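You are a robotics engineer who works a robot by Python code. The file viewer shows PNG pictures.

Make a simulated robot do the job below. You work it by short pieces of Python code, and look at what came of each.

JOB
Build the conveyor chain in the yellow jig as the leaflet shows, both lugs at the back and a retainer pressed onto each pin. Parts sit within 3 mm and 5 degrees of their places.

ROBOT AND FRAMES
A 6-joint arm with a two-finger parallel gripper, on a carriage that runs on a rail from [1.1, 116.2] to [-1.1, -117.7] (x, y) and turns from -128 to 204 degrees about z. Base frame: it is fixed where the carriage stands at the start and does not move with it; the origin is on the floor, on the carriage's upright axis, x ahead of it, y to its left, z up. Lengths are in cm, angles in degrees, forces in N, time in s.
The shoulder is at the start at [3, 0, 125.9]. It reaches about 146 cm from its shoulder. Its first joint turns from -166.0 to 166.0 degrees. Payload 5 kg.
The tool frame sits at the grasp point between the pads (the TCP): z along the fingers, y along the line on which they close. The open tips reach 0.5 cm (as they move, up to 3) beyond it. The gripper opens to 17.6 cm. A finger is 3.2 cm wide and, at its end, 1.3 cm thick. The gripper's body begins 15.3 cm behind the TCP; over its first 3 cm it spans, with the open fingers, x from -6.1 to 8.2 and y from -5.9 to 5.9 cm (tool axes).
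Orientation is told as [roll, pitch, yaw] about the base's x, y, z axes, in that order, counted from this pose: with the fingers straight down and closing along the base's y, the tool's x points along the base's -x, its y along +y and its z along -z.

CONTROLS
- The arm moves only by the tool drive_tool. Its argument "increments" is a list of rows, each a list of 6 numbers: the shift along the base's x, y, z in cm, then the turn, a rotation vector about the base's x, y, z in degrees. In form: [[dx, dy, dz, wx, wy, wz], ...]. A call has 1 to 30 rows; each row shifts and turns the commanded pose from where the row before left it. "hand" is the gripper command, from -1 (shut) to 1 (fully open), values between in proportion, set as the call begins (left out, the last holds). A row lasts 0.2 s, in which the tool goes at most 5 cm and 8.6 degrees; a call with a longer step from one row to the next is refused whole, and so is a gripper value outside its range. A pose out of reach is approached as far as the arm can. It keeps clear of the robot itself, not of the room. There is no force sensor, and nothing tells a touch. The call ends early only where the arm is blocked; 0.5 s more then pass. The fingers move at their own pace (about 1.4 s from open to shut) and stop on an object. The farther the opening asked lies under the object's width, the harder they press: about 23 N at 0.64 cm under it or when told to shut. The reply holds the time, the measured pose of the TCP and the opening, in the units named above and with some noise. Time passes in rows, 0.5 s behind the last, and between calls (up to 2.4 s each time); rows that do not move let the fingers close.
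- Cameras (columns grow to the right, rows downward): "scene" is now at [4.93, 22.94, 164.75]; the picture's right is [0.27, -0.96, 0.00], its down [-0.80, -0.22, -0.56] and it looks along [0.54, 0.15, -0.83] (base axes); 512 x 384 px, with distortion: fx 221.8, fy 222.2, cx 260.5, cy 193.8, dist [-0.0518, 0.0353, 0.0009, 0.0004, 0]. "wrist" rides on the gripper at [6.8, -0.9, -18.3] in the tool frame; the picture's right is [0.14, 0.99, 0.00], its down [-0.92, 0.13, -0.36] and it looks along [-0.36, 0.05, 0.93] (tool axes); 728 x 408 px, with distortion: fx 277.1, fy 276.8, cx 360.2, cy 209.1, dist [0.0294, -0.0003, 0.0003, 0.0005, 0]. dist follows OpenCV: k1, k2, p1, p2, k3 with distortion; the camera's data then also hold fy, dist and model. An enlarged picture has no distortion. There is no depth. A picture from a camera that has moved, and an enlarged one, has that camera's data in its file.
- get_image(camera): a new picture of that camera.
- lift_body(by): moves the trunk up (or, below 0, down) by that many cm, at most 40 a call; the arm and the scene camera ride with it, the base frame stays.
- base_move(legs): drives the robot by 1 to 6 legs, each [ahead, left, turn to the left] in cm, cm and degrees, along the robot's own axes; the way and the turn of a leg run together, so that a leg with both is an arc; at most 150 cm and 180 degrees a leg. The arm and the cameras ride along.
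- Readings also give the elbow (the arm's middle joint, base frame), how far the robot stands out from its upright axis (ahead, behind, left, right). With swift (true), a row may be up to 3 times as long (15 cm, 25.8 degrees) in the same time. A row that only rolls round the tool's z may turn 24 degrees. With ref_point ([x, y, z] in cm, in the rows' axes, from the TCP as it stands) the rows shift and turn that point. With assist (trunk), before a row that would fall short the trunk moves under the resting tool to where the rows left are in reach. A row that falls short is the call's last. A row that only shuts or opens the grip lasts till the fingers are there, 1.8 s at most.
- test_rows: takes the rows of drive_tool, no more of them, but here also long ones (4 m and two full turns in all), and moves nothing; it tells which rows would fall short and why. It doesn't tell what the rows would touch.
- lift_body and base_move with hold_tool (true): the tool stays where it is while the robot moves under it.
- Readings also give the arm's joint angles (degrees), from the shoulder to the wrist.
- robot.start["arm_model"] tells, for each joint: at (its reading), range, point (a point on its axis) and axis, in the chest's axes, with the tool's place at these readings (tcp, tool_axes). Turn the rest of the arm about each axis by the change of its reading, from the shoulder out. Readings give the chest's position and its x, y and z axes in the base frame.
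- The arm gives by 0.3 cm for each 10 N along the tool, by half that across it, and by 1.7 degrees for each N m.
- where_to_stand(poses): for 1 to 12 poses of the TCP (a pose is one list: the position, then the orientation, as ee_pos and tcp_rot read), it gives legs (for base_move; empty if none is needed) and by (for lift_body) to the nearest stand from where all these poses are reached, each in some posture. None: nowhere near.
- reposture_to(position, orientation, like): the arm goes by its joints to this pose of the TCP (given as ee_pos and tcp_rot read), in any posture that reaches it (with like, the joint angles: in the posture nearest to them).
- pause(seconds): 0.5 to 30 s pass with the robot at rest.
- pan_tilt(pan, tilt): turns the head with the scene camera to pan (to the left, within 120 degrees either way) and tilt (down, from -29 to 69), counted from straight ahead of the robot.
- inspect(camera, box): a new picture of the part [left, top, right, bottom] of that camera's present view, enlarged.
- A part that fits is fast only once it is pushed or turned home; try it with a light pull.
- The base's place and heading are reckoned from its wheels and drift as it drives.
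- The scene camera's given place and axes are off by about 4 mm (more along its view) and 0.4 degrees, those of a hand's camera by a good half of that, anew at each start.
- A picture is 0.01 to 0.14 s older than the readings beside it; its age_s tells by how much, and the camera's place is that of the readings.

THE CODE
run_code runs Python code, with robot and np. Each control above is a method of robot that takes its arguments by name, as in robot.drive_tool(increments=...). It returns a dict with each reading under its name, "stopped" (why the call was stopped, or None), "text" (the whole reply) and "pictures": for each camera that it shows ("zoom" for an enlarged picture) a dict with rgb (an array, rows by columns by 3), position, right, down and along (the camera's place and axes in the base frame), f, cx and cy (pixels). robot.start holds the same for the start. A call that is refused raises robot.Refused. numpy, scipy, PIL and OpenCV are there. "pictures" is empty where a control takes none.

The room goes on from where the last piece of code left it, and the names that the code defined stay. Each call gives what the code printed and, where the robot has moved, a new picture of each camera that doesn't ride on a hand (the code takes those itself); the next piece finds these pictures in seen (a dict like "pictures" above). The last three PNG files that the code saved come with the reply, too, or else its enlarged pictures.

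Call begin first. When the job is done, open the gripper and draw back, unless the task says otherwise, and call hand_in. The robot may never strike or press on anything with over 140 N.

Request:
begin()

```text
The code runs in /workdir/runs/start0.
time_s: 0.0
ee_pos: [67.81, -9.53, 120.84]
tcp_rot: [0.0, 0.0, 0.1]
grip_width: 17.6
joint angles: [8.5, 22.5, 0.0, 112.5, 0.0, 45.0, -8.5]
elbow: [31.64, -4.39, 184.39]
trunk travel left (down, up): [-22.6, 12.4]
robot x, y, heading: [0.39, 0.07, 0.2]
stands out: [74.0, 24.7, 139.4, 140.9]
chest position: [-0.04, 0.05, 125.81]
chest axes: [[1.0, 0.0, 0.0], [0.0, 1.0, 0.0], [0.0, 0.0, 1.0]]
head pan, tilt: [15.6, 55.8]
at 0 s; pictures: scene
```

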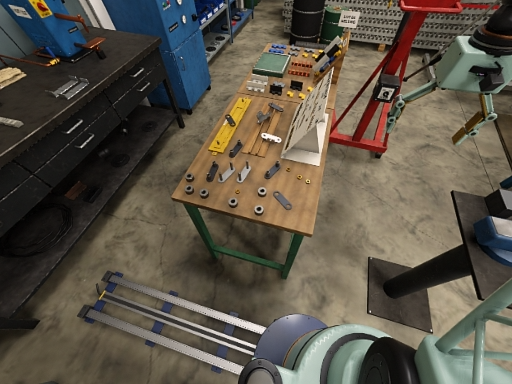

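```python
print(robot.start.keys())
print({k:v for k,v in robot.start.items() if k not in('pictures',)})
r=robot.inspect(camera='scene',box=[170,80,340,230])
from PIL import Image
Image.fromarray(r['pictures']['zoom']['rgb']).save('a.png')
print(r['text'])
r=robot.get_image(camera='wrist')
Image.fromarray(r['pictures']['wrist']['rgb']).save('b.png')
print(r['text'])
```

```text
dict_keys(['stopped', 'text', 'time_s', 'ee_pos', 'tcp_rot', 'grip_width', 'joint angles', 'elbow', 'trunk travel left (down, up)', 'robot x, y, heading', 'stands out', 'chest position', 'chest axes', 'head pan, tilt', 'pictures', 'arm_model'])
{'stopped': None, 'text': 'time_s: 0.0\nee_pos: [67.81, -9.53, 120.84]\ntcp_rot: [0.0, 0.0, 0.1]\ngrip_width: 17.6\njoint angles: [8.5, 22.5, 0.0, 112.5, 0.0, 45.0, -8.5]\nelbow: [31.64, -4.39, 184.39]\ntrunk travel left (down, up): [-22.6, 12.4]\nrobot x, y, heading: [0.39, 0.07, 0.2]\nstands out: [74.0, 24.7, 139.4, 140.9]\nchest position: [-0.04, 0.05, 125.81]\nchest axes: [[1.0, 0.0, 0.0], [0.0, 1.0, 0.0], [0.0, 0.0, 1.0]]\nhead pan, tilt: [15.6, 55.8]', 'time_s': 0.0, 'ee_pos': [67.81, -9.53, 120.84], 'tcp_rot': [0.0, 0.0, 0.1], 'grip_width': 17.6, 'joint angles': [8.5, 22.5, 0.0, 112.5, 0.0, 45.0, -8.5], 'elbow': [31.64, -4.39, 184.39], 'trunk travel left (down, up)': [-22.6, 12.4], 'robot x, y, heading': [0.39, 0.07, 0.2], 'stands out': [74.0, 24.7, 139.4, 140.9], 'chest position': [-0.04, 0.05, 125.81], 'chest axes': [[1.0, 0.0, 0.0], [0.0, 1.0, 0.0], [0.0, 0.0, 1.0]], 'head pan, tilt': [15.6, 55.8], 'arm_model': {'at': [8.47, 22.5, 0.0, 112.48, 0.0, 45.02, -8.46], 'range': [[-164.0, 164.0], [-84.0, 118.0], [0.0, 0.0], [2.0, 147.0], [-164.0, 164.0], [-115.0, 115.0], [-172.0, 172.0]], 'point': [[3.0, 0.0, -17.8], [3.0, 0.0, 0.0], [10.38, -1.1, 18.0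], [31.7, -4.27, 58.29], [45.38, -6.31, 50.84], [67.76, -9.64, 28.22], [67.76, -9.64, 21.22]], 'axis': [[0.0, 0.0, -1.0], [0.1472, 0.9891, 0.0], [0.0, 0.0, 0.0], [0.1472, 0.9891, 0.0], [0.6996, -0.1041, -0.7069], [0.1472, 0.9891, -0.0001], [0.0, -0.0001, -1.0]], 'slides': [False, False, False, False, False, False, False], 'tcp': [67.76, -9.64, -5.08], 'tool_axes': [[-1.0, 0.0, 0.0], [0.0, 1.0, -0.0001], [0.0, -0.0001, -1.0]]}}
2.52 times; it has an f, cx and cy of its own
taken
at 0 s; pictures: a.png, b.png
```

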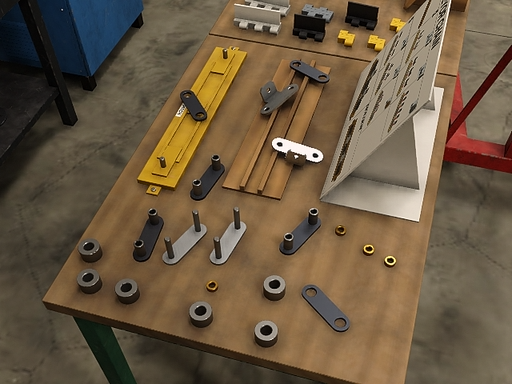

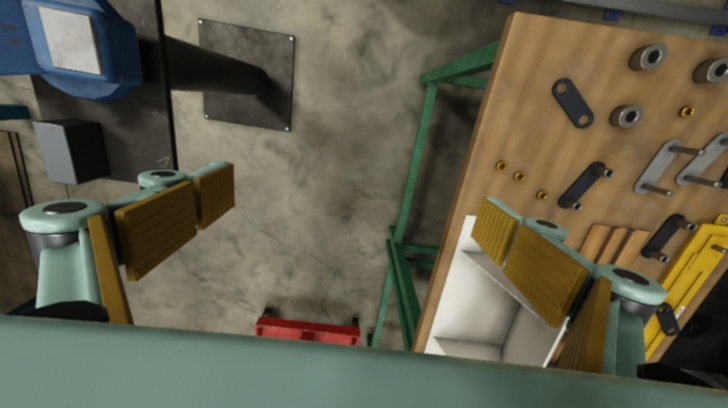

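```python
import cv2, pickle
from scipy.spatial.transform import Rotation as Rot
def save(p,name,scale=1):
    im=Image.fromarray(p['rgb'])
    if scale!=1: im=im.resize((int(im.width*scale),int(im.height*scale)),Image.LANCZOS)
    im.save(name)
print({k:(v if k!='rgb' else v.shape) for k,v in r['pictures']['wrist'].items()})
print({k:(v if k!='rgb' else v.shape) for k,v in robot.start['pictures']['scene'].items()})
S0=robot.start['pictures']['scene']
W0=r['pictures']['wrist']
Z0=[]
for box in ([170,160,260,227],[240,160,330,227],[200,90,290,170]):
    z=robot.inspect(camera='scene',box=box)['pictures']['zoom']; Z0.append(z)
for i,z in enumerate(Z0): save(z,f'z{i}.png',1.7)
print({k:(v if k!='rgb' else v.shape) for k,v in z.items()})
```

```text
{'position': array([ 61.02, -10.59, 139.08]), 'right': array([-1.385e-01,  9.904e-01, -6.000e-04]), 'down': array([0.9236, 0.1294, 0.361 ]), 'along': array([ 0.3576,  0.0495, -0.9325]), 'f': 277.1, 'cx': 360.2, 'cy': 209.1, 'fy': 276.8, 'dist': array([ 0.0294, -0.0003,  0.0003,  0.0005,  0.    ]), 'model': 'radial', 'age_s': 0.036, 'rgb': (408, 728, 3)}
{'position': array([  4.93,  22.94, 164.75]), 'right': array([ 0.2693, -0.9631,  0.    ]), 'down': array([-0.7966, -0.2227, -0.562 ]), 'along': array([ 0.5412,  0.1513, -0.8272]), 'f': 221.8, 'cx': 260.5, 'cy': 193.8, 'fy': 222.2, 'dist': array([-0.0518,  0.0353,  0.0009,  0.0004,  0.    ]), 'model': 'radial', 'age_s': 0.038, 'rgb': (384, 512, 3)}
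{'position': array([  4.93,  22.94, 164.75]), 'right': array([ 0.2693, -0.9631,  0.    ]), 'down': array([-0.7966, -0.2227, -0.562 ]), 'along': array([ 0.5412,  0.1513, -0.8272]), 'f': 1047.4, 'cx': 330.4, 'cy': 496.1, 'age_s': 0.038, 'rgb': (384, 512, 3)}
at 0 s; pictures: z0.png, z1.png, z2.png
```

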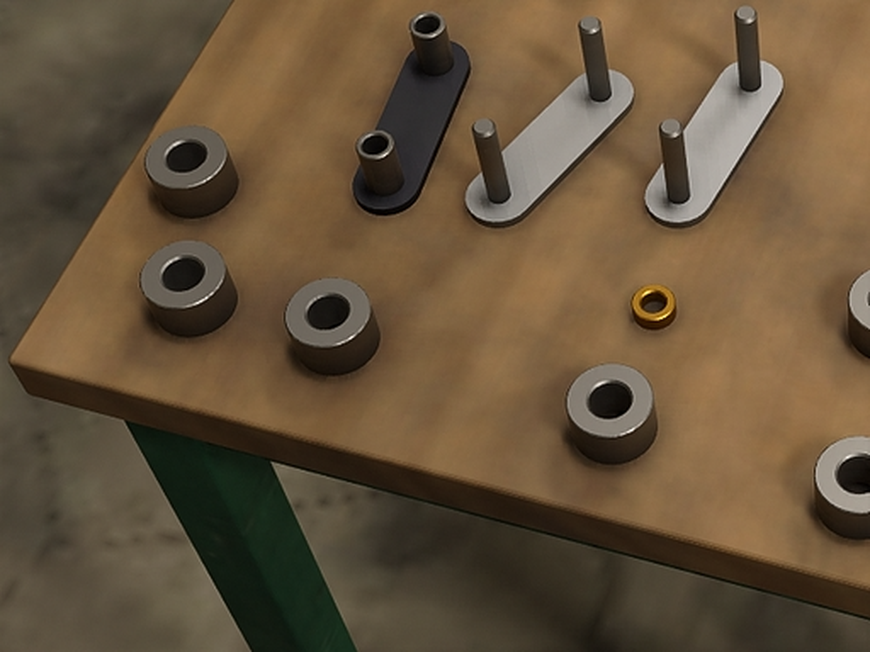

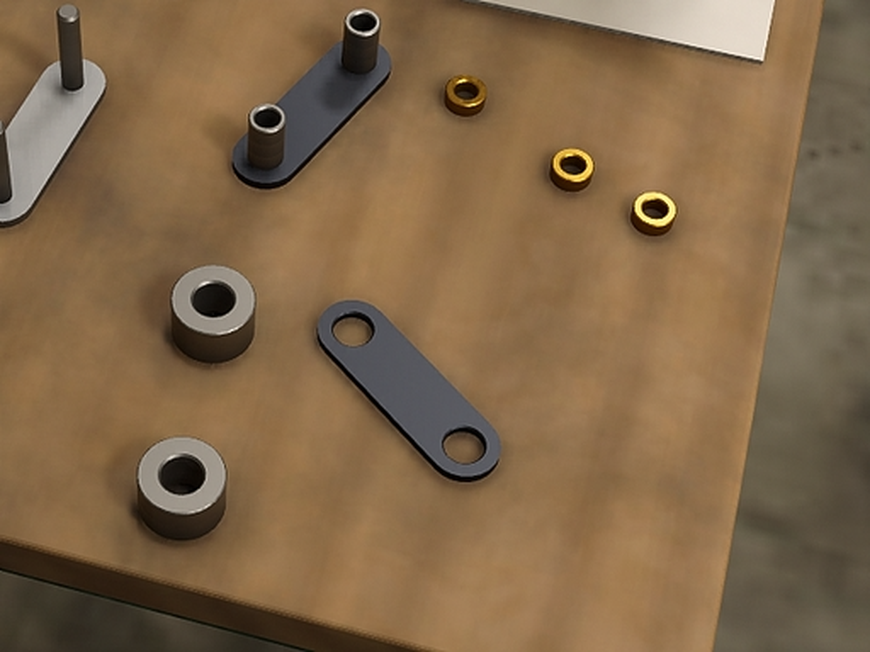

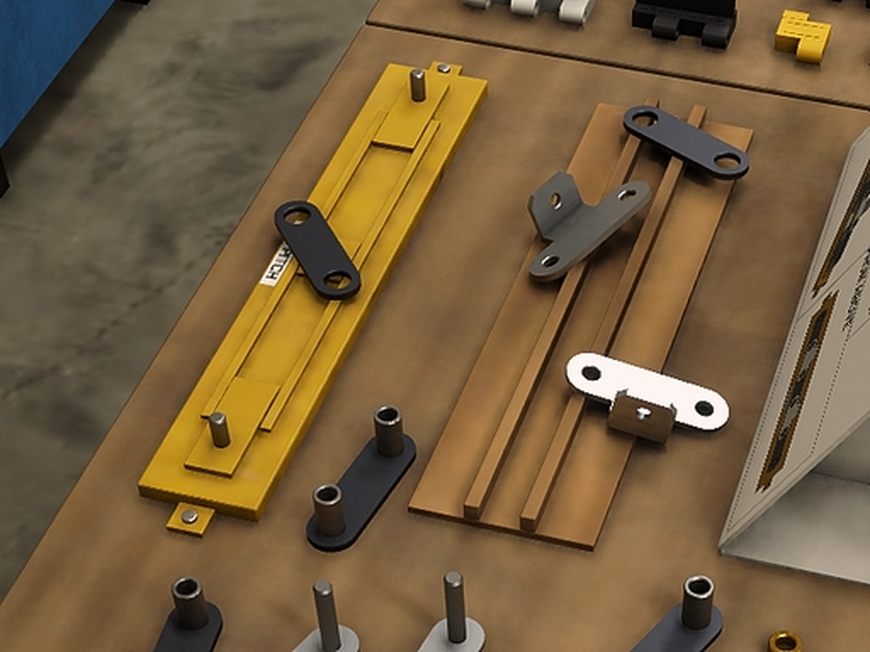

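```python
def ray(p,u,v):
    fx=p['f']; fy=p.get('fy',fx)
    if 'dist' in p and p['dist'] is not None:
        K=np.array([[fx,0,p['cx']],[0,fy,p['cy']],[0,0,1.]])
        xy=cv2.undistortPointsIter(np.array([[[u,v]]],float),K,np.array(p['dist'],float),None,None,(3,50,1e-9))[0,0]
    else: xy=((u-p['cx'])/fx,(v-p['cy'])/fy)
    d=xy[0]*np.array(p['right'])+xy[1]*np.array(p['down'])+np.array(p['along'])
    return np.array(p['position'],float),d/np.linalg.norm(d)
def onz(p,u,v,z):
    o,d=ray(p,u,v); return o+d*(z-o[2])/d[2]
def proj(p,X):
    X=np.atleast_2d(X)-p['position']
    x=X@p['right']/(X@p['along']); y=X@p['down']/(X@p['along'])
    if 'dist' in p:
        k1,k2,p1,p2,k3=p['dist']; r2=x*x+y*y; s=1+k1*r2+k2*r2*r2+k3*r2**3
        x,y=x*s+2*p1*x*y+p2*(r2+2*x*x), y*s+p1*(r2+2*y*y)+2*p2*x*y
    return np.c_[p['f']*x+p['cx'],p.get('fy',p['f'])*y+p['cy']]
def tri(obs):
    A=np.zeros((3,3));b=np.zeros(3);L=[]
    for p,u,v in obs:
        o,d=ray(p,u,v);M=np.eye(3)-np.outer(d,d);A+=M;b+=M@o;L.append((o,M))
    X=np.linalg.solve(A,b)
    return X,[round(float(np.linalg.norm(M@(X-o))),2) for o,M in L]
np.set_printoptions(precision=2,suppress=True,linewidth=160)
print(tri([(S0,311.5,233.5),(W0,514,12)]))
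print(tri([(Z0[1],654/1.7,210/1.7),(W0,501,165)]))
print(tri([(Z0[1],352/1.7,329/1.7),(W0,583,119)]))
print(tri([(Z0[1],463/1.7,446/1.7),(W0,562,87)]))
print(tri([(Z0[1],764/1.7,60/1.7),(W0,467,215)]))
for uv in [(171,195),(283,155),(333,66),(310,100),(208,150),(243,96)]:
    print(uv,onz(S0,*uv,76))
```

```text
(array([44.57, 12.89, 84.2 ]), [0.53, 0.53])
(array([68.98, 18.49, 85.13]), [0.34, 0.34])
(array([58.85, 30.58, 84.75]), [0.36, 0.36])
(array([54.17, 24.54, 84.83]), [0.28, 0.28])
(array([80.09, 14.82, 84.92]), [0.12, 0.12])
(171, 195) [50.62 80.87 76.  ]
(283, 155) [91.15 34.19 76.  ]
(333, 66) [200.4  16.1  76. ]
(310, 100) [147.29  27.35  76.  ]
(208, 150) [83.67 75.59 76.  ]
(243, 96) [139.31  73.24  76.  ]
at 0 s; pictures: none, as the robot has not moved
```

```python
for nm,uv,z in [('peg near',(221,441),87),('peg far',(418,98),87),('jig c1',(139,487),86.5),('jig c2',(259,508),86.5),('jig c3',(488,81),86.5),('jig c4',(389,64),86.5),('plate far',(686,143),87),('lug1',(590,232),87),('lug2',(648,391),87)]:
    print(nm,onz(Z0[2],uv[0]/1.7,uv[1]/1.7,z))
r=robot.drive_tool(increments=[[-2,0,3,0,0,0]]*5)
print(r['text'])
r=robot.base_move(legs=[[0,55,0]])
print(r['text'])
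r=robot.pan_tilt(pan=-15,tilt=42)
```

```text
peg near [79.29 65.79 87.  ]
peg far [116.96  65.27  87.  ]
jig c1 [74.64 69.42 86.5 ]
jig c2 [74.95 61.66 86.5 ]
jig c3 [121.14  61.16  86.5 ]
jig c4 [121.22  69.01  86.5 ]
plate far [116.95  44.96  87.  ]
lug1 [105.33  48.98  87.  ]
lug2 [90.88 41.25 87.  ]
time_s: 1.5
ee_pos: [57.42, -9.42, 135.69]
tcp_rot: [0.0, -0.6, 0.0]
grip_width: 17.6
joint angles: [10.0, 7.2, 0.0, 114.4, 0.1, 57.8, -10.0]
elbow: [15.28, -2.14, 190.08]
joints allow a turn about the tool's z of: [180.0, -160.0]
trunk travel left (down, up): [-22.6, 12.4]
robot x, y, heading: [0.39, 0.07, 0.2]
stands out: [63.5, 24.7, 139.4, 140.9]
chest position: [0.01, 0.05, 125.8]
chest axes: [[1.0, 0.0, -0.0004], [0.0, 1.0, 0.0], [0.0004, 0.0, 1.0]]
head pan, tilt: [15.6, 55.8]
time_s: 4.9
ee_pos: [58.1, 44.71, 135.74]
tcp_rot: [-0.2, 0.0, -0.5]
grip_width: 17.6
joint angles: [9.9, 7.5, 0.0, 114.0, -0.1, 58.5, -9.8]
elbow: [16.12, 52.38, 189.62]
trunk travel left (down, up): [-22.6, 12.4]
robot x, y, heading: [0.66, 54.84, -0.8]
stands out: [63.7, 24.7, 84.5, 195.5]
chest position: [0.66, 54.74, 125.99]
chest axes: [[1.0, -0.0087, -0.0001], [0.0087, 1.0, 0.0002], [0.0001, -0.0002, 1.0]]
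head pan, tilt: [15.6, 55.8]
at 6 s; pictures: scene
```

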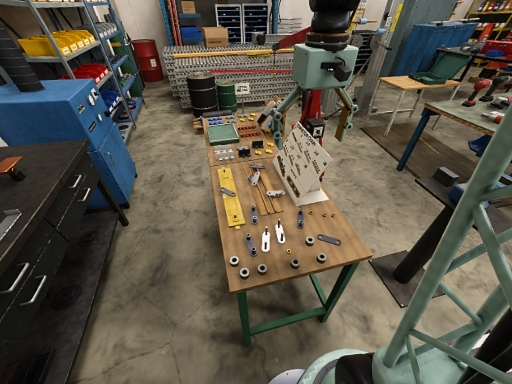

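```python
S1=seen['scene']
z=robot.inspect(camera='scene',box=[250,118,360,208])['pictures']['zoom']; save(z,'a.png',2)
print(z['position'])
for x in (110,114,117,120):
    for pit in (0,):
        t=robot.test_rows(increments=[[x-58.1,65-44.7,90-135.7,0,pit,0]])
        print(x,pit,t['text'])
print(robot.where_to_stand(poses=[[117,65,89,0,0,0],[50,25,86,0,0,0]])['text'])
```

```text
[  6.82  73.52 166.65]
110 0 every row is in reach
114 0 every row is in reach
117 0 would fall short: row 1 (row 1: the arm is stretched; short by 1.9 cm and 0.0 degrees; no clear posture reaches the last pose from here; it does with the tool turned by [21.0, -21.0, 0.0] degrees about the base axes; with assist the robot looks for a place from which the rows are in reach)
120 0 would fall short: row 1 (row 1: the arm is stretched; short by 5.6 cm and 0.0 degrees; no clear posture reaches the last pose from here; it does with the tool turned by [0.0, -30.0, 0.0] degrees about the base axes; with assist the robot looks for a place from which the rows are in reach)
legs: None
by: None
at 6 s; pictures: scene, a.png
```

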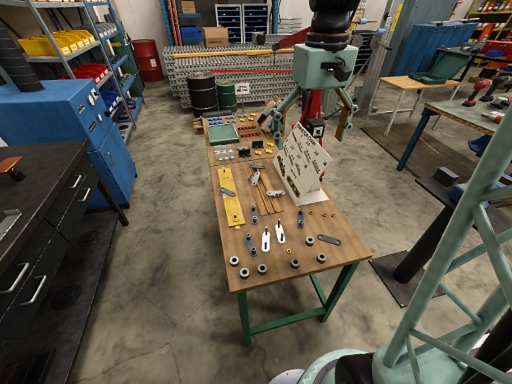

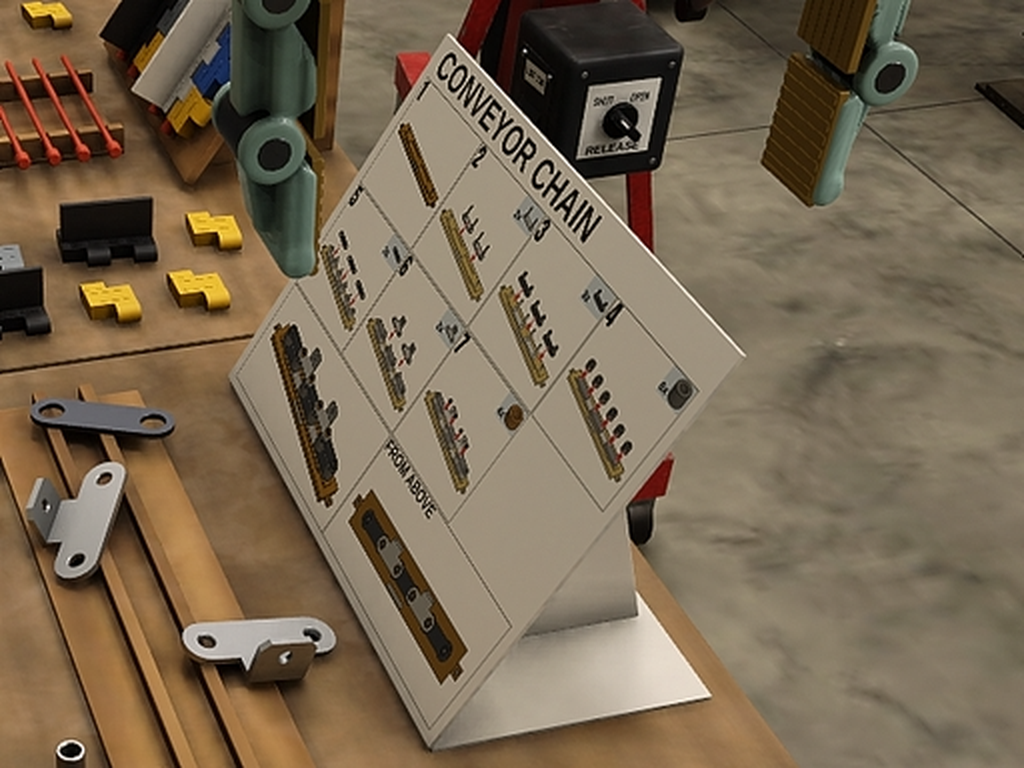

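```python
R0=np.diag([-1.,1,-1])
def RM(rpy): return Rot.from_euler('xyz',rpy,degrees=True).as_matrix()@R0
def RPY(R): return Rot.from_matrix(R@R0).as_euler('xyz',degrees=True)
def rd():
    r=robot.pause(seconds=0.5); return r
r=robot.get_image(camera='wrist'); print(r.keys())
P=[]
for i in range(6):
    r=rd(); P.append(r['ee_pos']+r['tcp_rot'])
print(np.array(P))
P=np.mean(P,0)
CMD={'p':P[:3].copy(),'R':RM(P[3:])}
def rows_to(p0,Ra,p1,Rb,vs=3.0,ws=6.0):
    dp=np.array(p1,float)-p0; w=Rot.from_matrix(Rb@Ra.T).as_rotvec(degrees=True)
    n=int(max(1,np.ceil(np.linalg.norm(dp)/vs),np.ceil(np.linalg.norm(w)/ws)))
    return [list(map(float,np.r_[dp/n,w/n]))]*n
LAST={}
def go(p=None,rpy=None,hand=None,vs=3.0,ws=6.0,settle=2,R=None,quiet=False):
    p=CMD['p'].copy() if p is None else np.array(p,float)
    if R is None: R=CMD['R'] if rpy is None else RM(rpy)
    rows=rows_to(CMD['p'],CMD['R'],p,R,vs,ws)+[[0]*6]*settle
    while rows:
        ch=rows[:30]; rows=rows[30:]
        kw={} if hand is None else {'hand':hand}
        r=robot.drive_tool(increments=ch,**kw)
        LAST['r']=r
        if r['stopped']:
            print('STOPPED',r['text']); CMD['p']=np.array(r['ee_pos']);CMD['R']=RM(r['tcp_rot']); raise RuntimeError('stopped')
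    CMD['p']=p;CMD['R']=R
    if not quiet: print('t',r['time_s'],'pos',r['ee_pos'],'err',np.array(r['ee_pos'])-p,'rot',r['tcp_rot'],'grip',r['grip_width'])
    return r
def wr():
    return robot.get_image(camera='wrist')['pictures']['wrist']
def zm(cam,box):
    return robot.inspect(camera=cam,box=[int(round(b)) for b in box])['pictures']['zoom']
Rl=Rot.from_euler('x',-45,degrees=True).as_matrix()@RM([0,0,-90])
print(Rl,RPY(Rl))
print(robot.test_rows(increments=[list(np.r_[np.array([92,55,122])-CMD['p'],Rot.from_matrix(Rl@CMD['R'].T).as_rotvec(degrees=True)])])['text'])
```

```text
dict_keys(['stopped', 'text', 'taken', 'pictures'])
[[ 57.99  44.79 135.68  -0.1    0.    -0.5 ]
 [ 57.99  44.79 135.68  -0.1    0.    -0.5 ]
 [ 57.99  44.79 135.68  -0.1    0.    -0.5 ]
 [ 57.99  44.79 135.68  -0.1    0.    -0.5 ]
 [ 58.    44.79 135.68  -0.1    0.    -0.5 ]
 [ 57.99  44.79 135.68  -0.1    0.    -0.5 ]]
[[-0.    1.    0.  ]
 [ 0.71  0.   -0.71]
 [-0.71 -0.   -0.71]] [ -0. -45. -90.]
every row is in reach
at 9 s; pictures: scene
```

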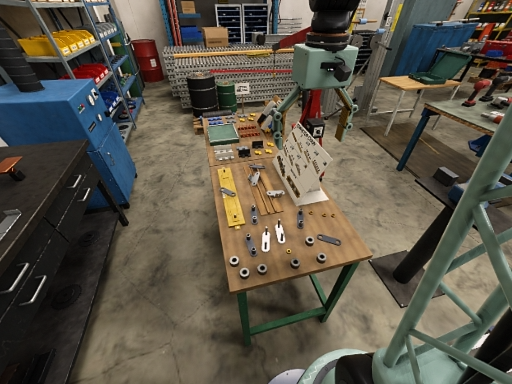

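```python
nb=onz(z,215,373.5,85); fb=onz(z,115,189,85); print(nb,fb)
o,d=ray(z,372.5,177.5); print(o+d*(nb[0]-o[0])/d[0])
o,d=ray(z,223.5,17.5); print(o+d*(fb[0]-o[0])/d[0])
go([75,55,132],[0,0,-45])
go([97,52,119],[0,-35,-90],settle=4)
W1=wr(); save(W1,'a.png')
```

```text
[80.59 34.03 85.  ] [122.49  33.58  85.  ]
[ 80.59  18.73 110.83]
[122.49  18.6  110.93]
t 11.7 pos [75.07, 54.99, 132.15] err [ 0.07 -0.01  0.15] rot [0.0, -0.2, -44.9] grip 17.6
t 14.7 pos [96.99, 52.07, 119.06] err [-0.01  0.07  0.06] rot [0.0, -35.0, -90.0] grip 17.6
at 15 s; pictures: scene, a.png
```

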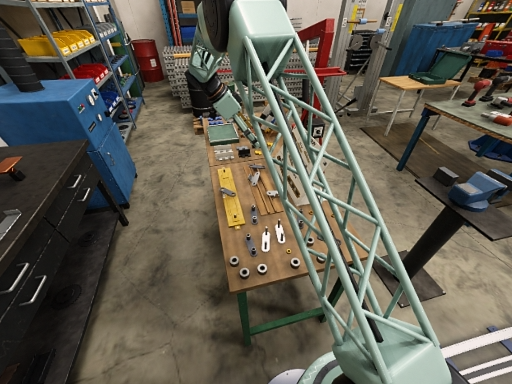

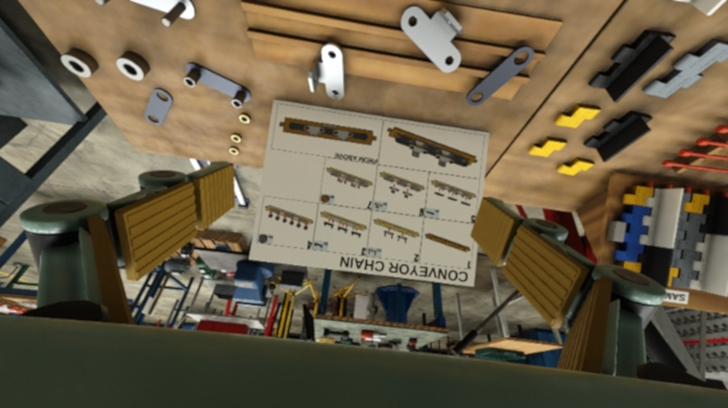

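```python
def saver(p,name,scale=1.5):
    im=Image.fromarray(p['rgb'][::-1,::-1]); im.resize((int(im.width*scale),int(im.height*scale)),Image.LANCZOS).save(name)
saver(zm('wrist',[365,195,486,275]),'a.png')
saver(zm('wrist',[255,190,376,262]),'b.png')
saver(zm('wrist',[370,160,491,228]),'c.png')
```

```text
at 15 s; pictures: a.png, b.png, c.png
```

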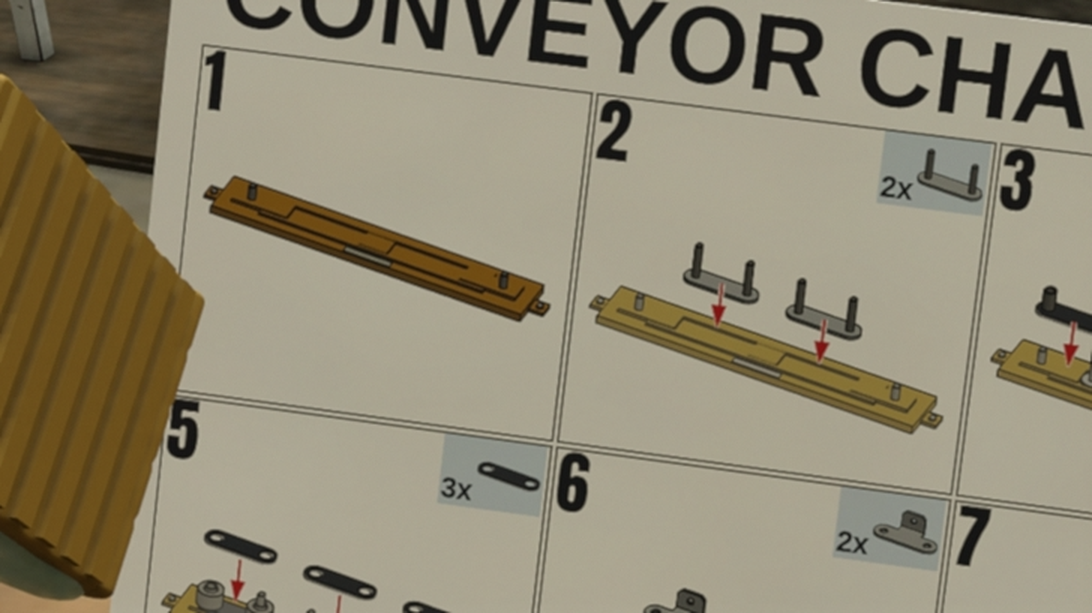

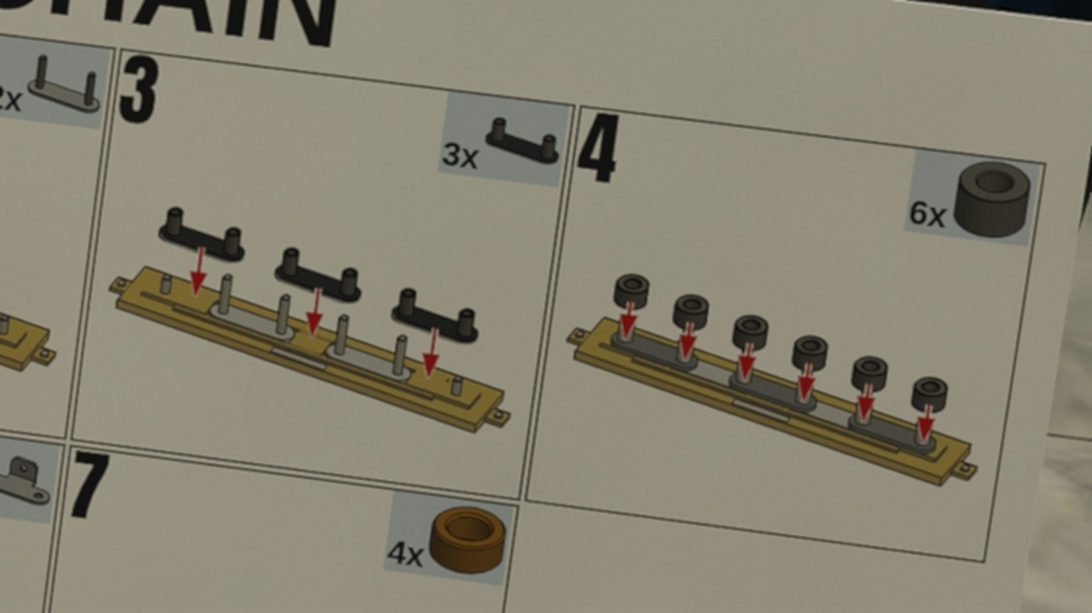

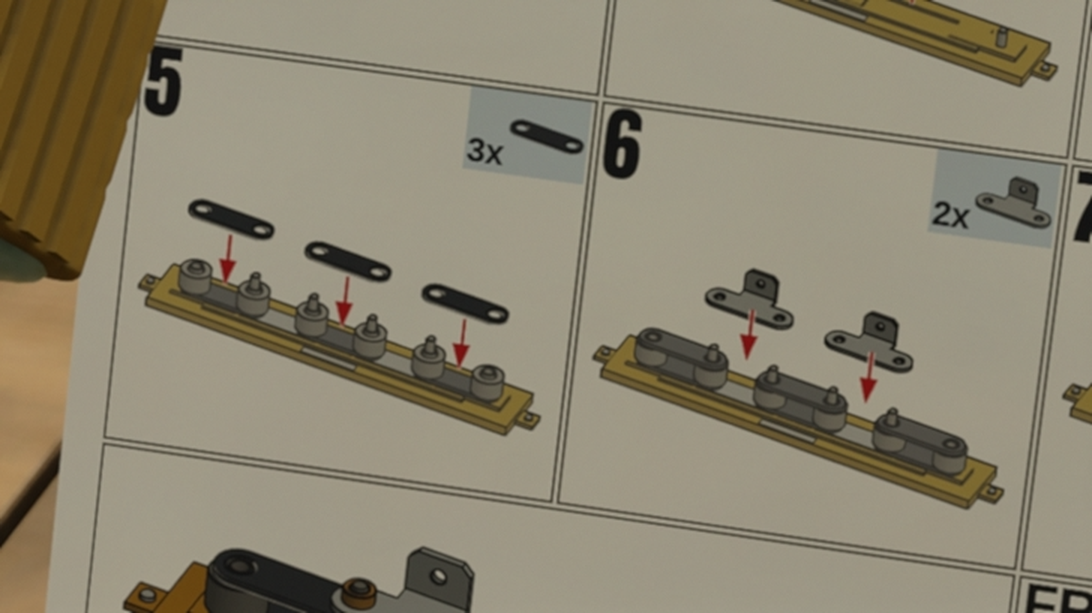

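```python
saver(zm('wrist',[290,150,411,218]),'a.png')
saver(zm('wrist',[370,110,491,178]),'b.png')
saver(zm('wrist',[265,98,386,166]),'c.png')
```

```text
at 15 s; pictures: a.png, b.png, c.png
```

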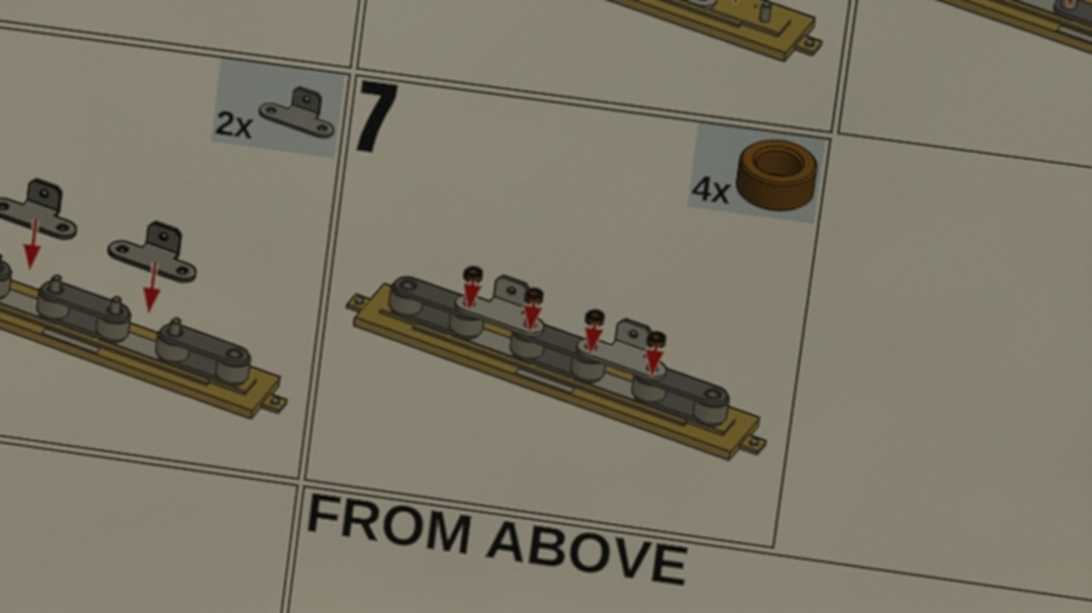

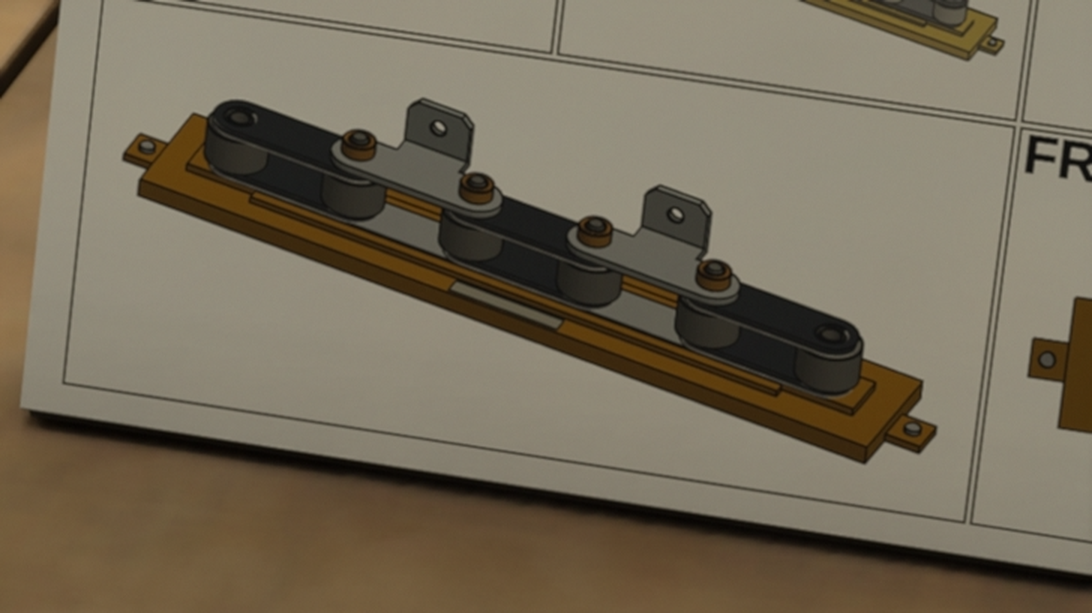

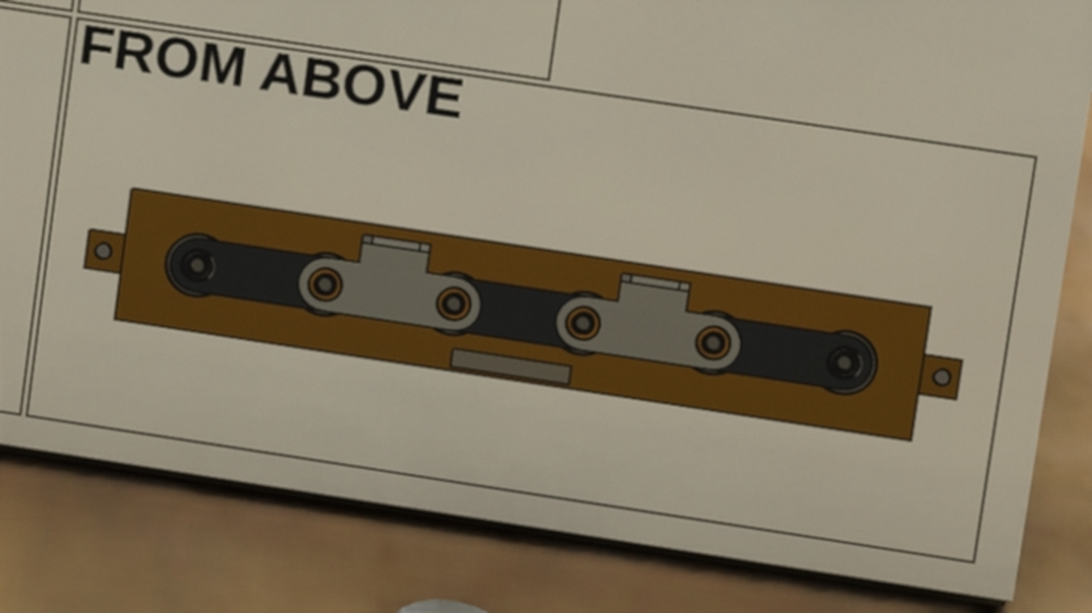

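```python
import time
go([90,60,115],[0,0,0])
go([95,58,100],[0,0,0],settle=4)
W2=wr(); save(W2,'a.png',1.6)
go([62,48,100],[0,0,0],settle=4)
W3=wr(); save(W3,'b.png',1.6)
```

```text
t 18.6 pos [90.08, 59.89, 115.0] err [ 0.08 -0.11  0.  ] rot [-0.1, 0.0, 0.1] grip 17.6
t 20.6 pos [95.09, 57.85, 100.0] err [ 0.09 -0.15  0.  ] rot [-0.1, 0.0, 0.1] grip 17.6
t 23.9 pos [62.06, 47.87, 100.11] err [ 0.06 -0.13  0.11] rot [-0.1, 0.0, 0.1] grip 17.6
at 24 s; pictures: scene, a.png, b.png
```

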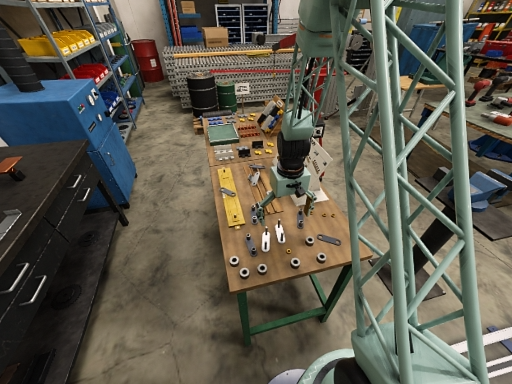

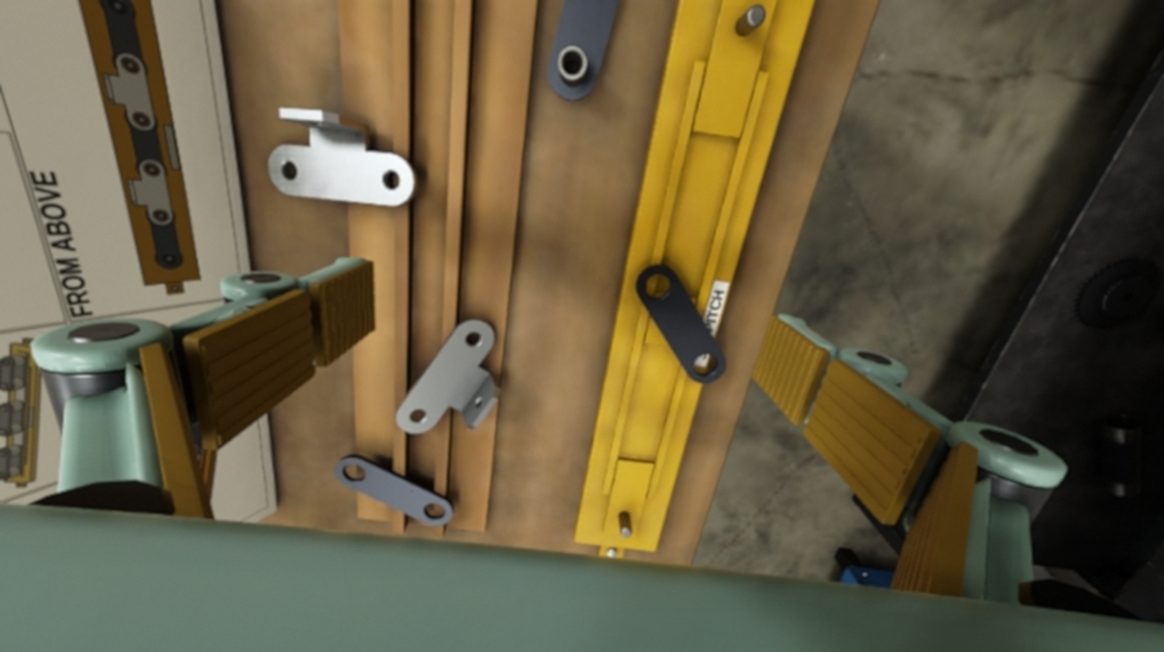

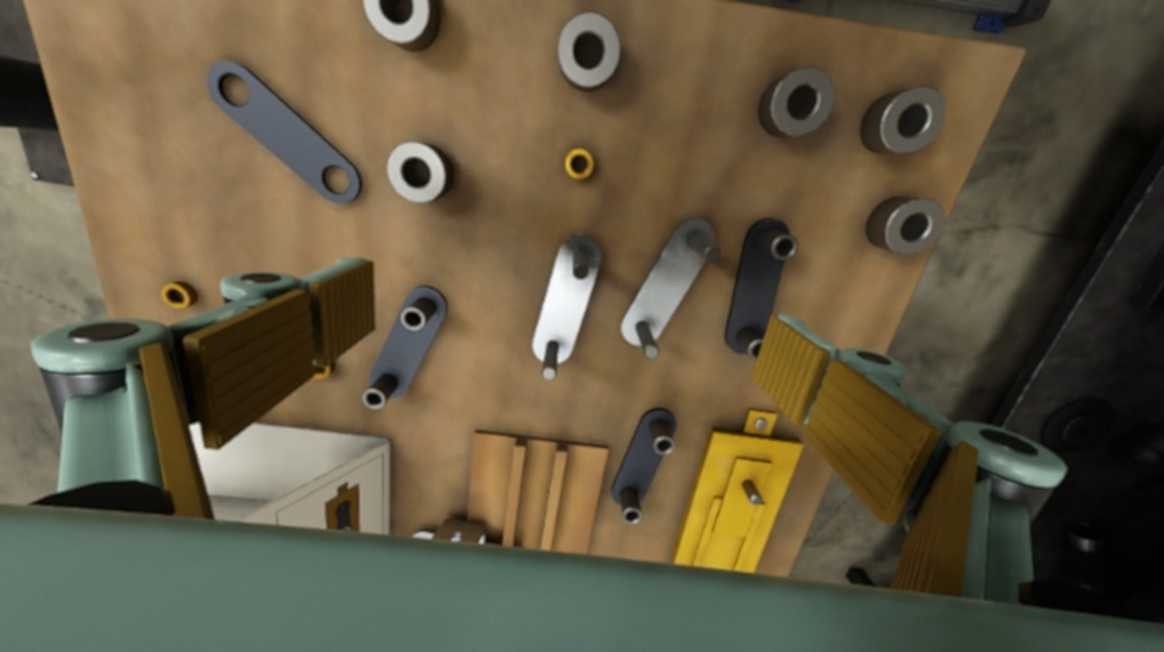

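```python
def zbox(uv,k=6):
    w,h=728/k,408/k
    l=min(max(uv[0]-w/2,0),728-w); t=min(max(uv[1]-h/2,0),408-h)
    return [l,t,l+w,t+h]
def zat(X,k=6,W=None):
    W=W or wr()
    return zm('wrist',zbox(proj(W,X)[0],k))
a=zm('wrist',zbox((245,108),6)); save(a,'a.png',1.5)
print({k:(v if k!='rgb' else v.shape) for k,v in a.items()})
b=zm('wrist',zbox((380,200),4)); save(b,'b.png',1.5)
c=zm('wrist',zbox((255,215),4)); save(c,'c.png',1.5)
print(W3['position'],W3['right'],W3['along'])
```

```text
{'position': array([ 55.25,  47.08, 118.42]), 'right': array([-0.14,  0.99, -0.  ]), 'down': array([0.92, 0.13, 0.36]), 'along': array([ 0.36,  0.05, -0.93]), 'f': 1667.9, 'cx': 1049.8, 'cy': 808.0, 'age_s': 0.029, 'rgb': (409, 728, 3)}
[ 55.25  47.08 118.42] [-0.14  0.99 -0.  ] [ 0.36  0.05 -0.93]
at 24 s; pictures: a.png, b.png, c.png
```

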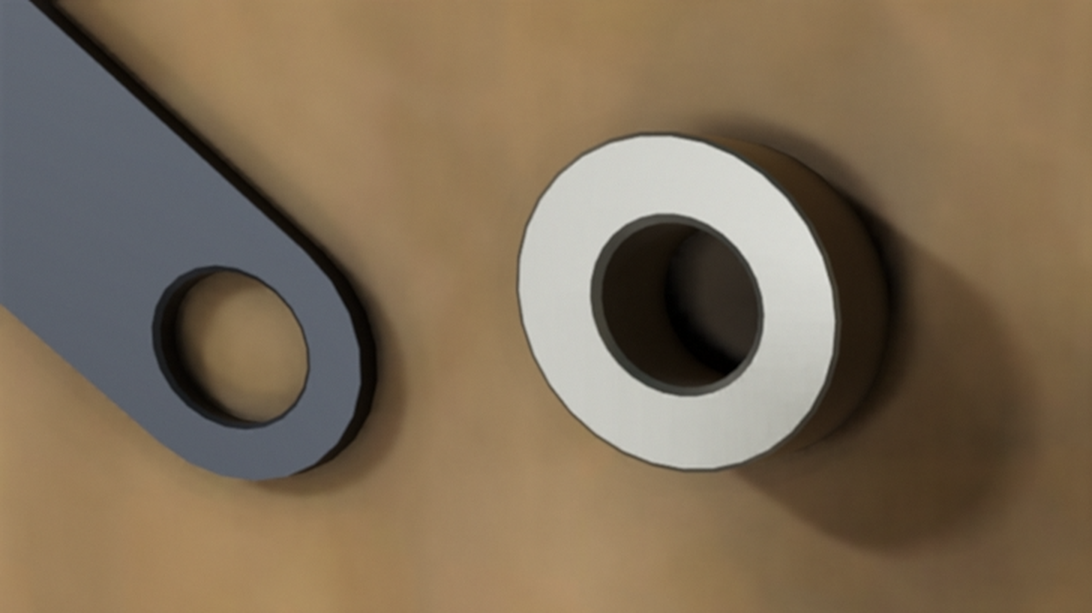

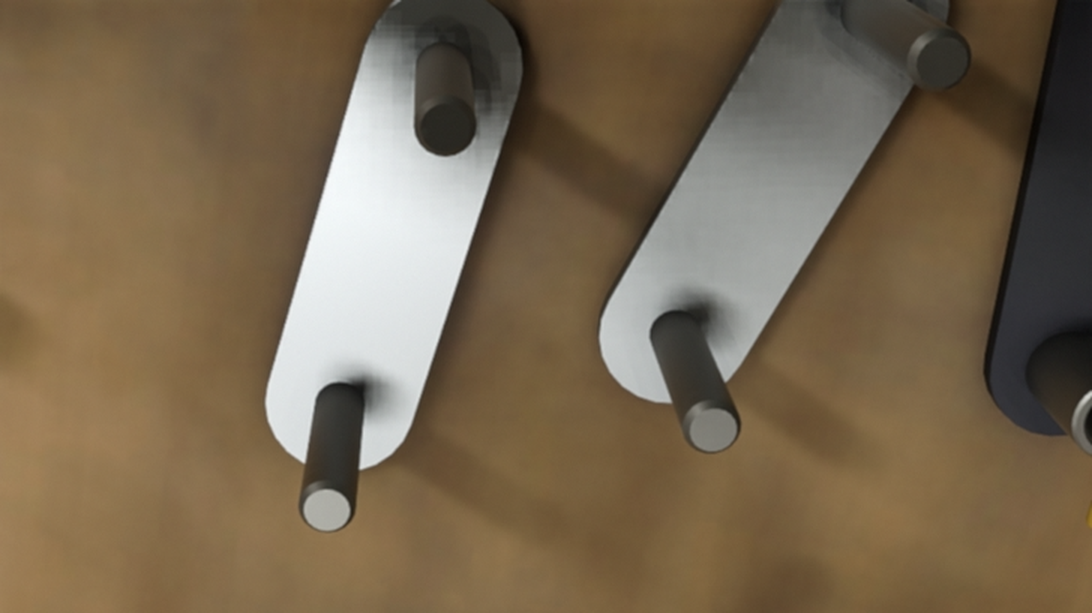

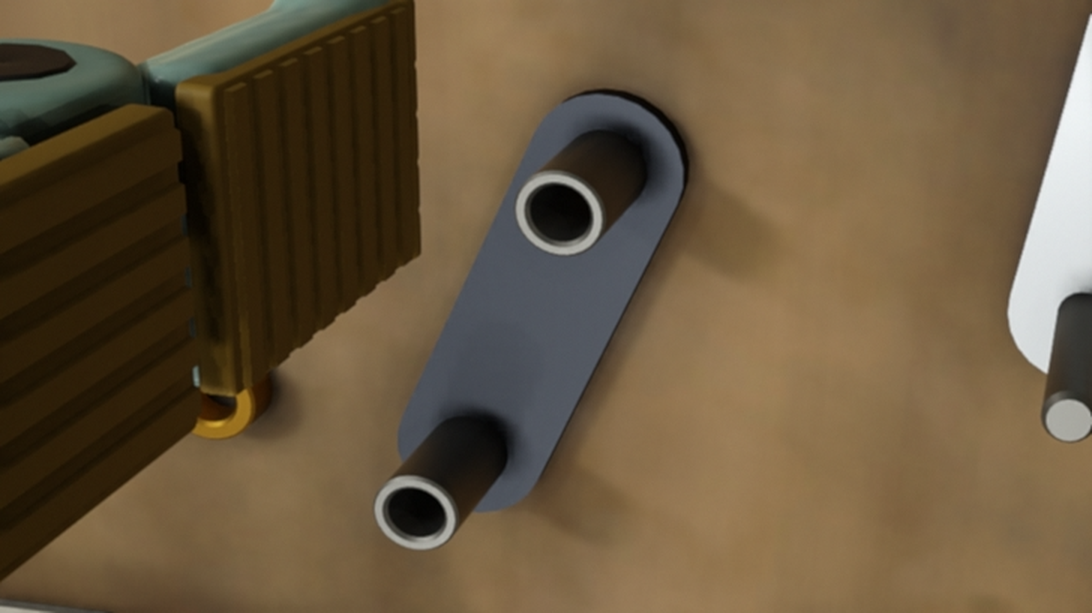

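```python
from scipy.ndimage import map_coordinates, gaussian_filter
from scipy.optimize import least_squares
def u16(u,v): return ((u+.5)/1.6-.5,(v+.5)/1.6-.5)
F0={}
for nm,uv,z in [('R1',(398,8),87.2),('R2',(588,49),87.2),('R3',(803,101),87.2),('R4',(913,119),87.2),('R5',(916,226),87.2),('R6',(416,172),87.2),
   ('Ia',(233,90),85.3),('Ib',(335,180),85.3),('K1',(579,163),85.8),('K2',(175,294),85.8),
   ('B1a',(413,317),88),('B1b',(374,398),88),('B2a',(783,246),88),('B3a',(663,445),88),('B3b',(632,516),88),
   ('P1a',(579,270),89.3),('P1b',(549,373),89.3),('P2a',(712,252),89.3),('P2b',(651,351),89.3),('G0',(758,500),88.5)]:
    F0[nm]=onz(W3,*u16(*uv),z); print(nm,F0[nm])
CAL=[]
def shoot(names,F,k=6):
    W=wr(); D={'W':W,'z':{},'r':LAST['r']}
    for nm in names:
        uv=proj(W,F[nm])[0]
        if 25<uv[0]<703 and 20<uv[1]<300+uv[0]*0.08:
            D['z'][nm]=zm('wrist',zbox(uv,k))
    return D
t0=time.time()
CAL.append(shoot(F0,F0)); print(time.time()-t0,len(CAL[-1]['z']))
```

```text
R1 [48.66 35.65 87.2 ]
R2 [49.03 46.83 87.2 ]
R3 [49.96 60.41 87.2 ]
R4 [50.08 67.43 87.2 ]
R5 [56.24 70.38 87.2 ]
R6 [57.42 36.67 87.2 ]
Ia [54.32 24.42 85.3 ]
Ib [58.92 30.48 85.3 ]
K1 [55.35 47.21 85.8 ]
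K2 [68.84 18.63 85.8 ]
B1a [67.31 36.79 88.  ]
B1b [74.43 33.88 88.  ]
B2a [58.64 61.63 88.  ]
B3a [75.55 56.99 88.  ]
B3b [83.11 55.84 88.  ]
P1a [61.89 48.14 89.3 ]
P1b [69.76 47.06 89.3 ]
P2a [59.49 56.58 89.3 ]
P2b [66.99 54.06 89.3 ]
G0 [79.4 65.8 88.5]
21.053236722946167 19
at 24 s; pictures: 063_zoom.png, 064_zoom.png, 065_zoom.png
```

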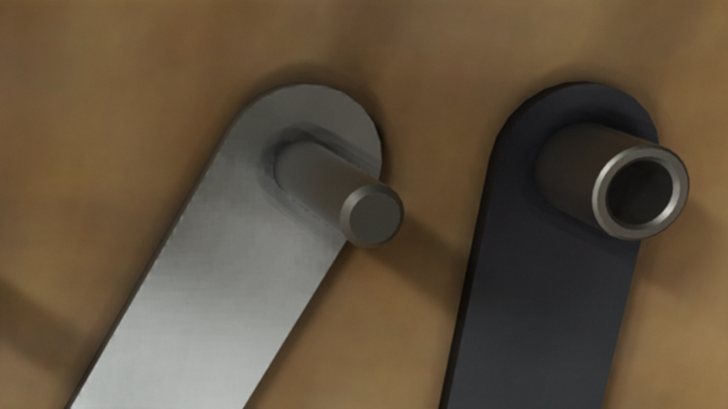

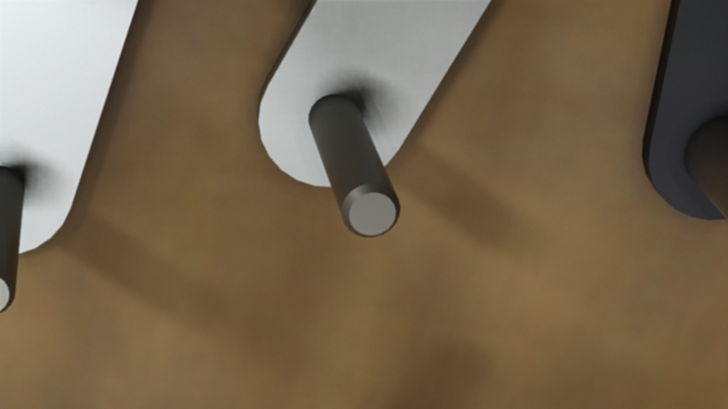

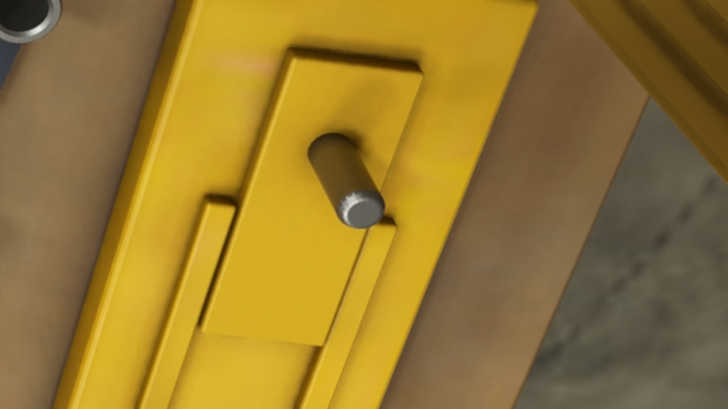

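```python
names=['R1','R2','R3','R4','R5','R6','Ia','Ib','K1','B1a','B1b','B2a','B3a','B3b']
for p,rpy in [([52,50,96],[0,0,0]),([60,45,97],[0,0,-90]),([60,55,108],[0,0,-140]),([58,55,97],[0,0,90])]:
    go(p,rpy,settle=5); CAL.append(shoot(names,F0))
save(CAL[-1]['W'],'a.png')
```

```text
t 25.8 pos [52.02, 50.27, 95.93] err [ 0.02  0.27 -0.07] rot [-0.1, 0.0, 0.1] grip 17.6
t 29.9 pos [60.0, 45.16, 97.11] err [0.   0.16 0.11] rot [0.2, -0.1, -90.1] grip 17.6
t 32.8 pos [59.88, 54.75, 108.07] err [-0.12 -0.25  0.07] rot [-0.2, 0.1, -140.0] grip 17.6
t 34.8 pos [59.34, 54.83, 104.42] err [ 1.34 -0.17  7.42] rot [-2.2, 0.4, 179.0] grip 17.6
at 35 s; pictures: scene, a.png
```

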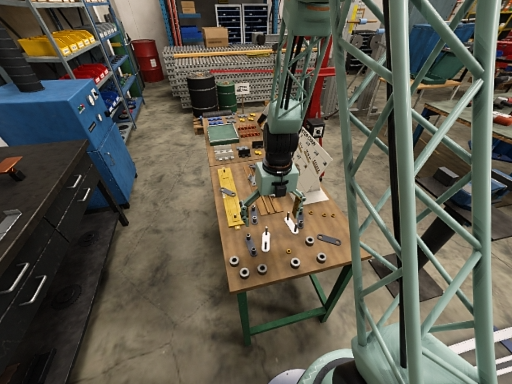

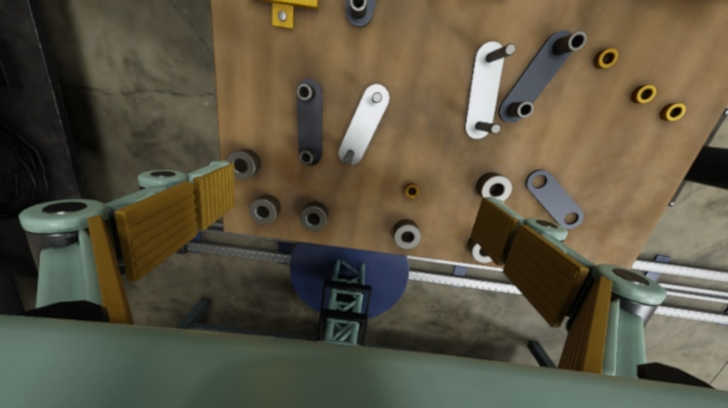

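```python
for p,rpy in [([62,55,100],[0,20,45]),([60,58,96],[0,-20,0]),([58,45,100],[-20,0,0]),([56,55,100],[20,0,-30]),([55,50,115],[0,0,0])]:
    go(p,rpy,settle=5); CAL.append(shoot(names,F0))
save(CAL[-1]['W'],'a.png')
pickle.dump(CAL,open('cal.pkl','wb'))
```

```text
t 35.4 pos [59.48, 54.64, 104.52] err [-2.52 -0.36  4.52] rot [-2.9, 0.3, 177.1] grip 17.6
t 38.1 pos [58.78, 56.13, 102.7] err [-1.22 -1.87  6.7 ] rot [-15.3, 16.1, 154.1] grip 17.6
t 39.2 pos [57.82, 51.17, 104.29] err [-0.18  6.17  4.29] rot [-4.9, 11.9, 155.2] grip 17.6
t 41.6 pos [57.25, 56.05, 104.37] err [1.25 1.05 4.37] rot [-23.3, 5.2, 138.1] grip 17.6
t 44.6 pos [55.94, 50.81, 119.28] err [0.94 0.81 4.28] rot [-5.0, 9.1, 170.8] grip 17.6
at 45 s; pictures: scene, a.png
```

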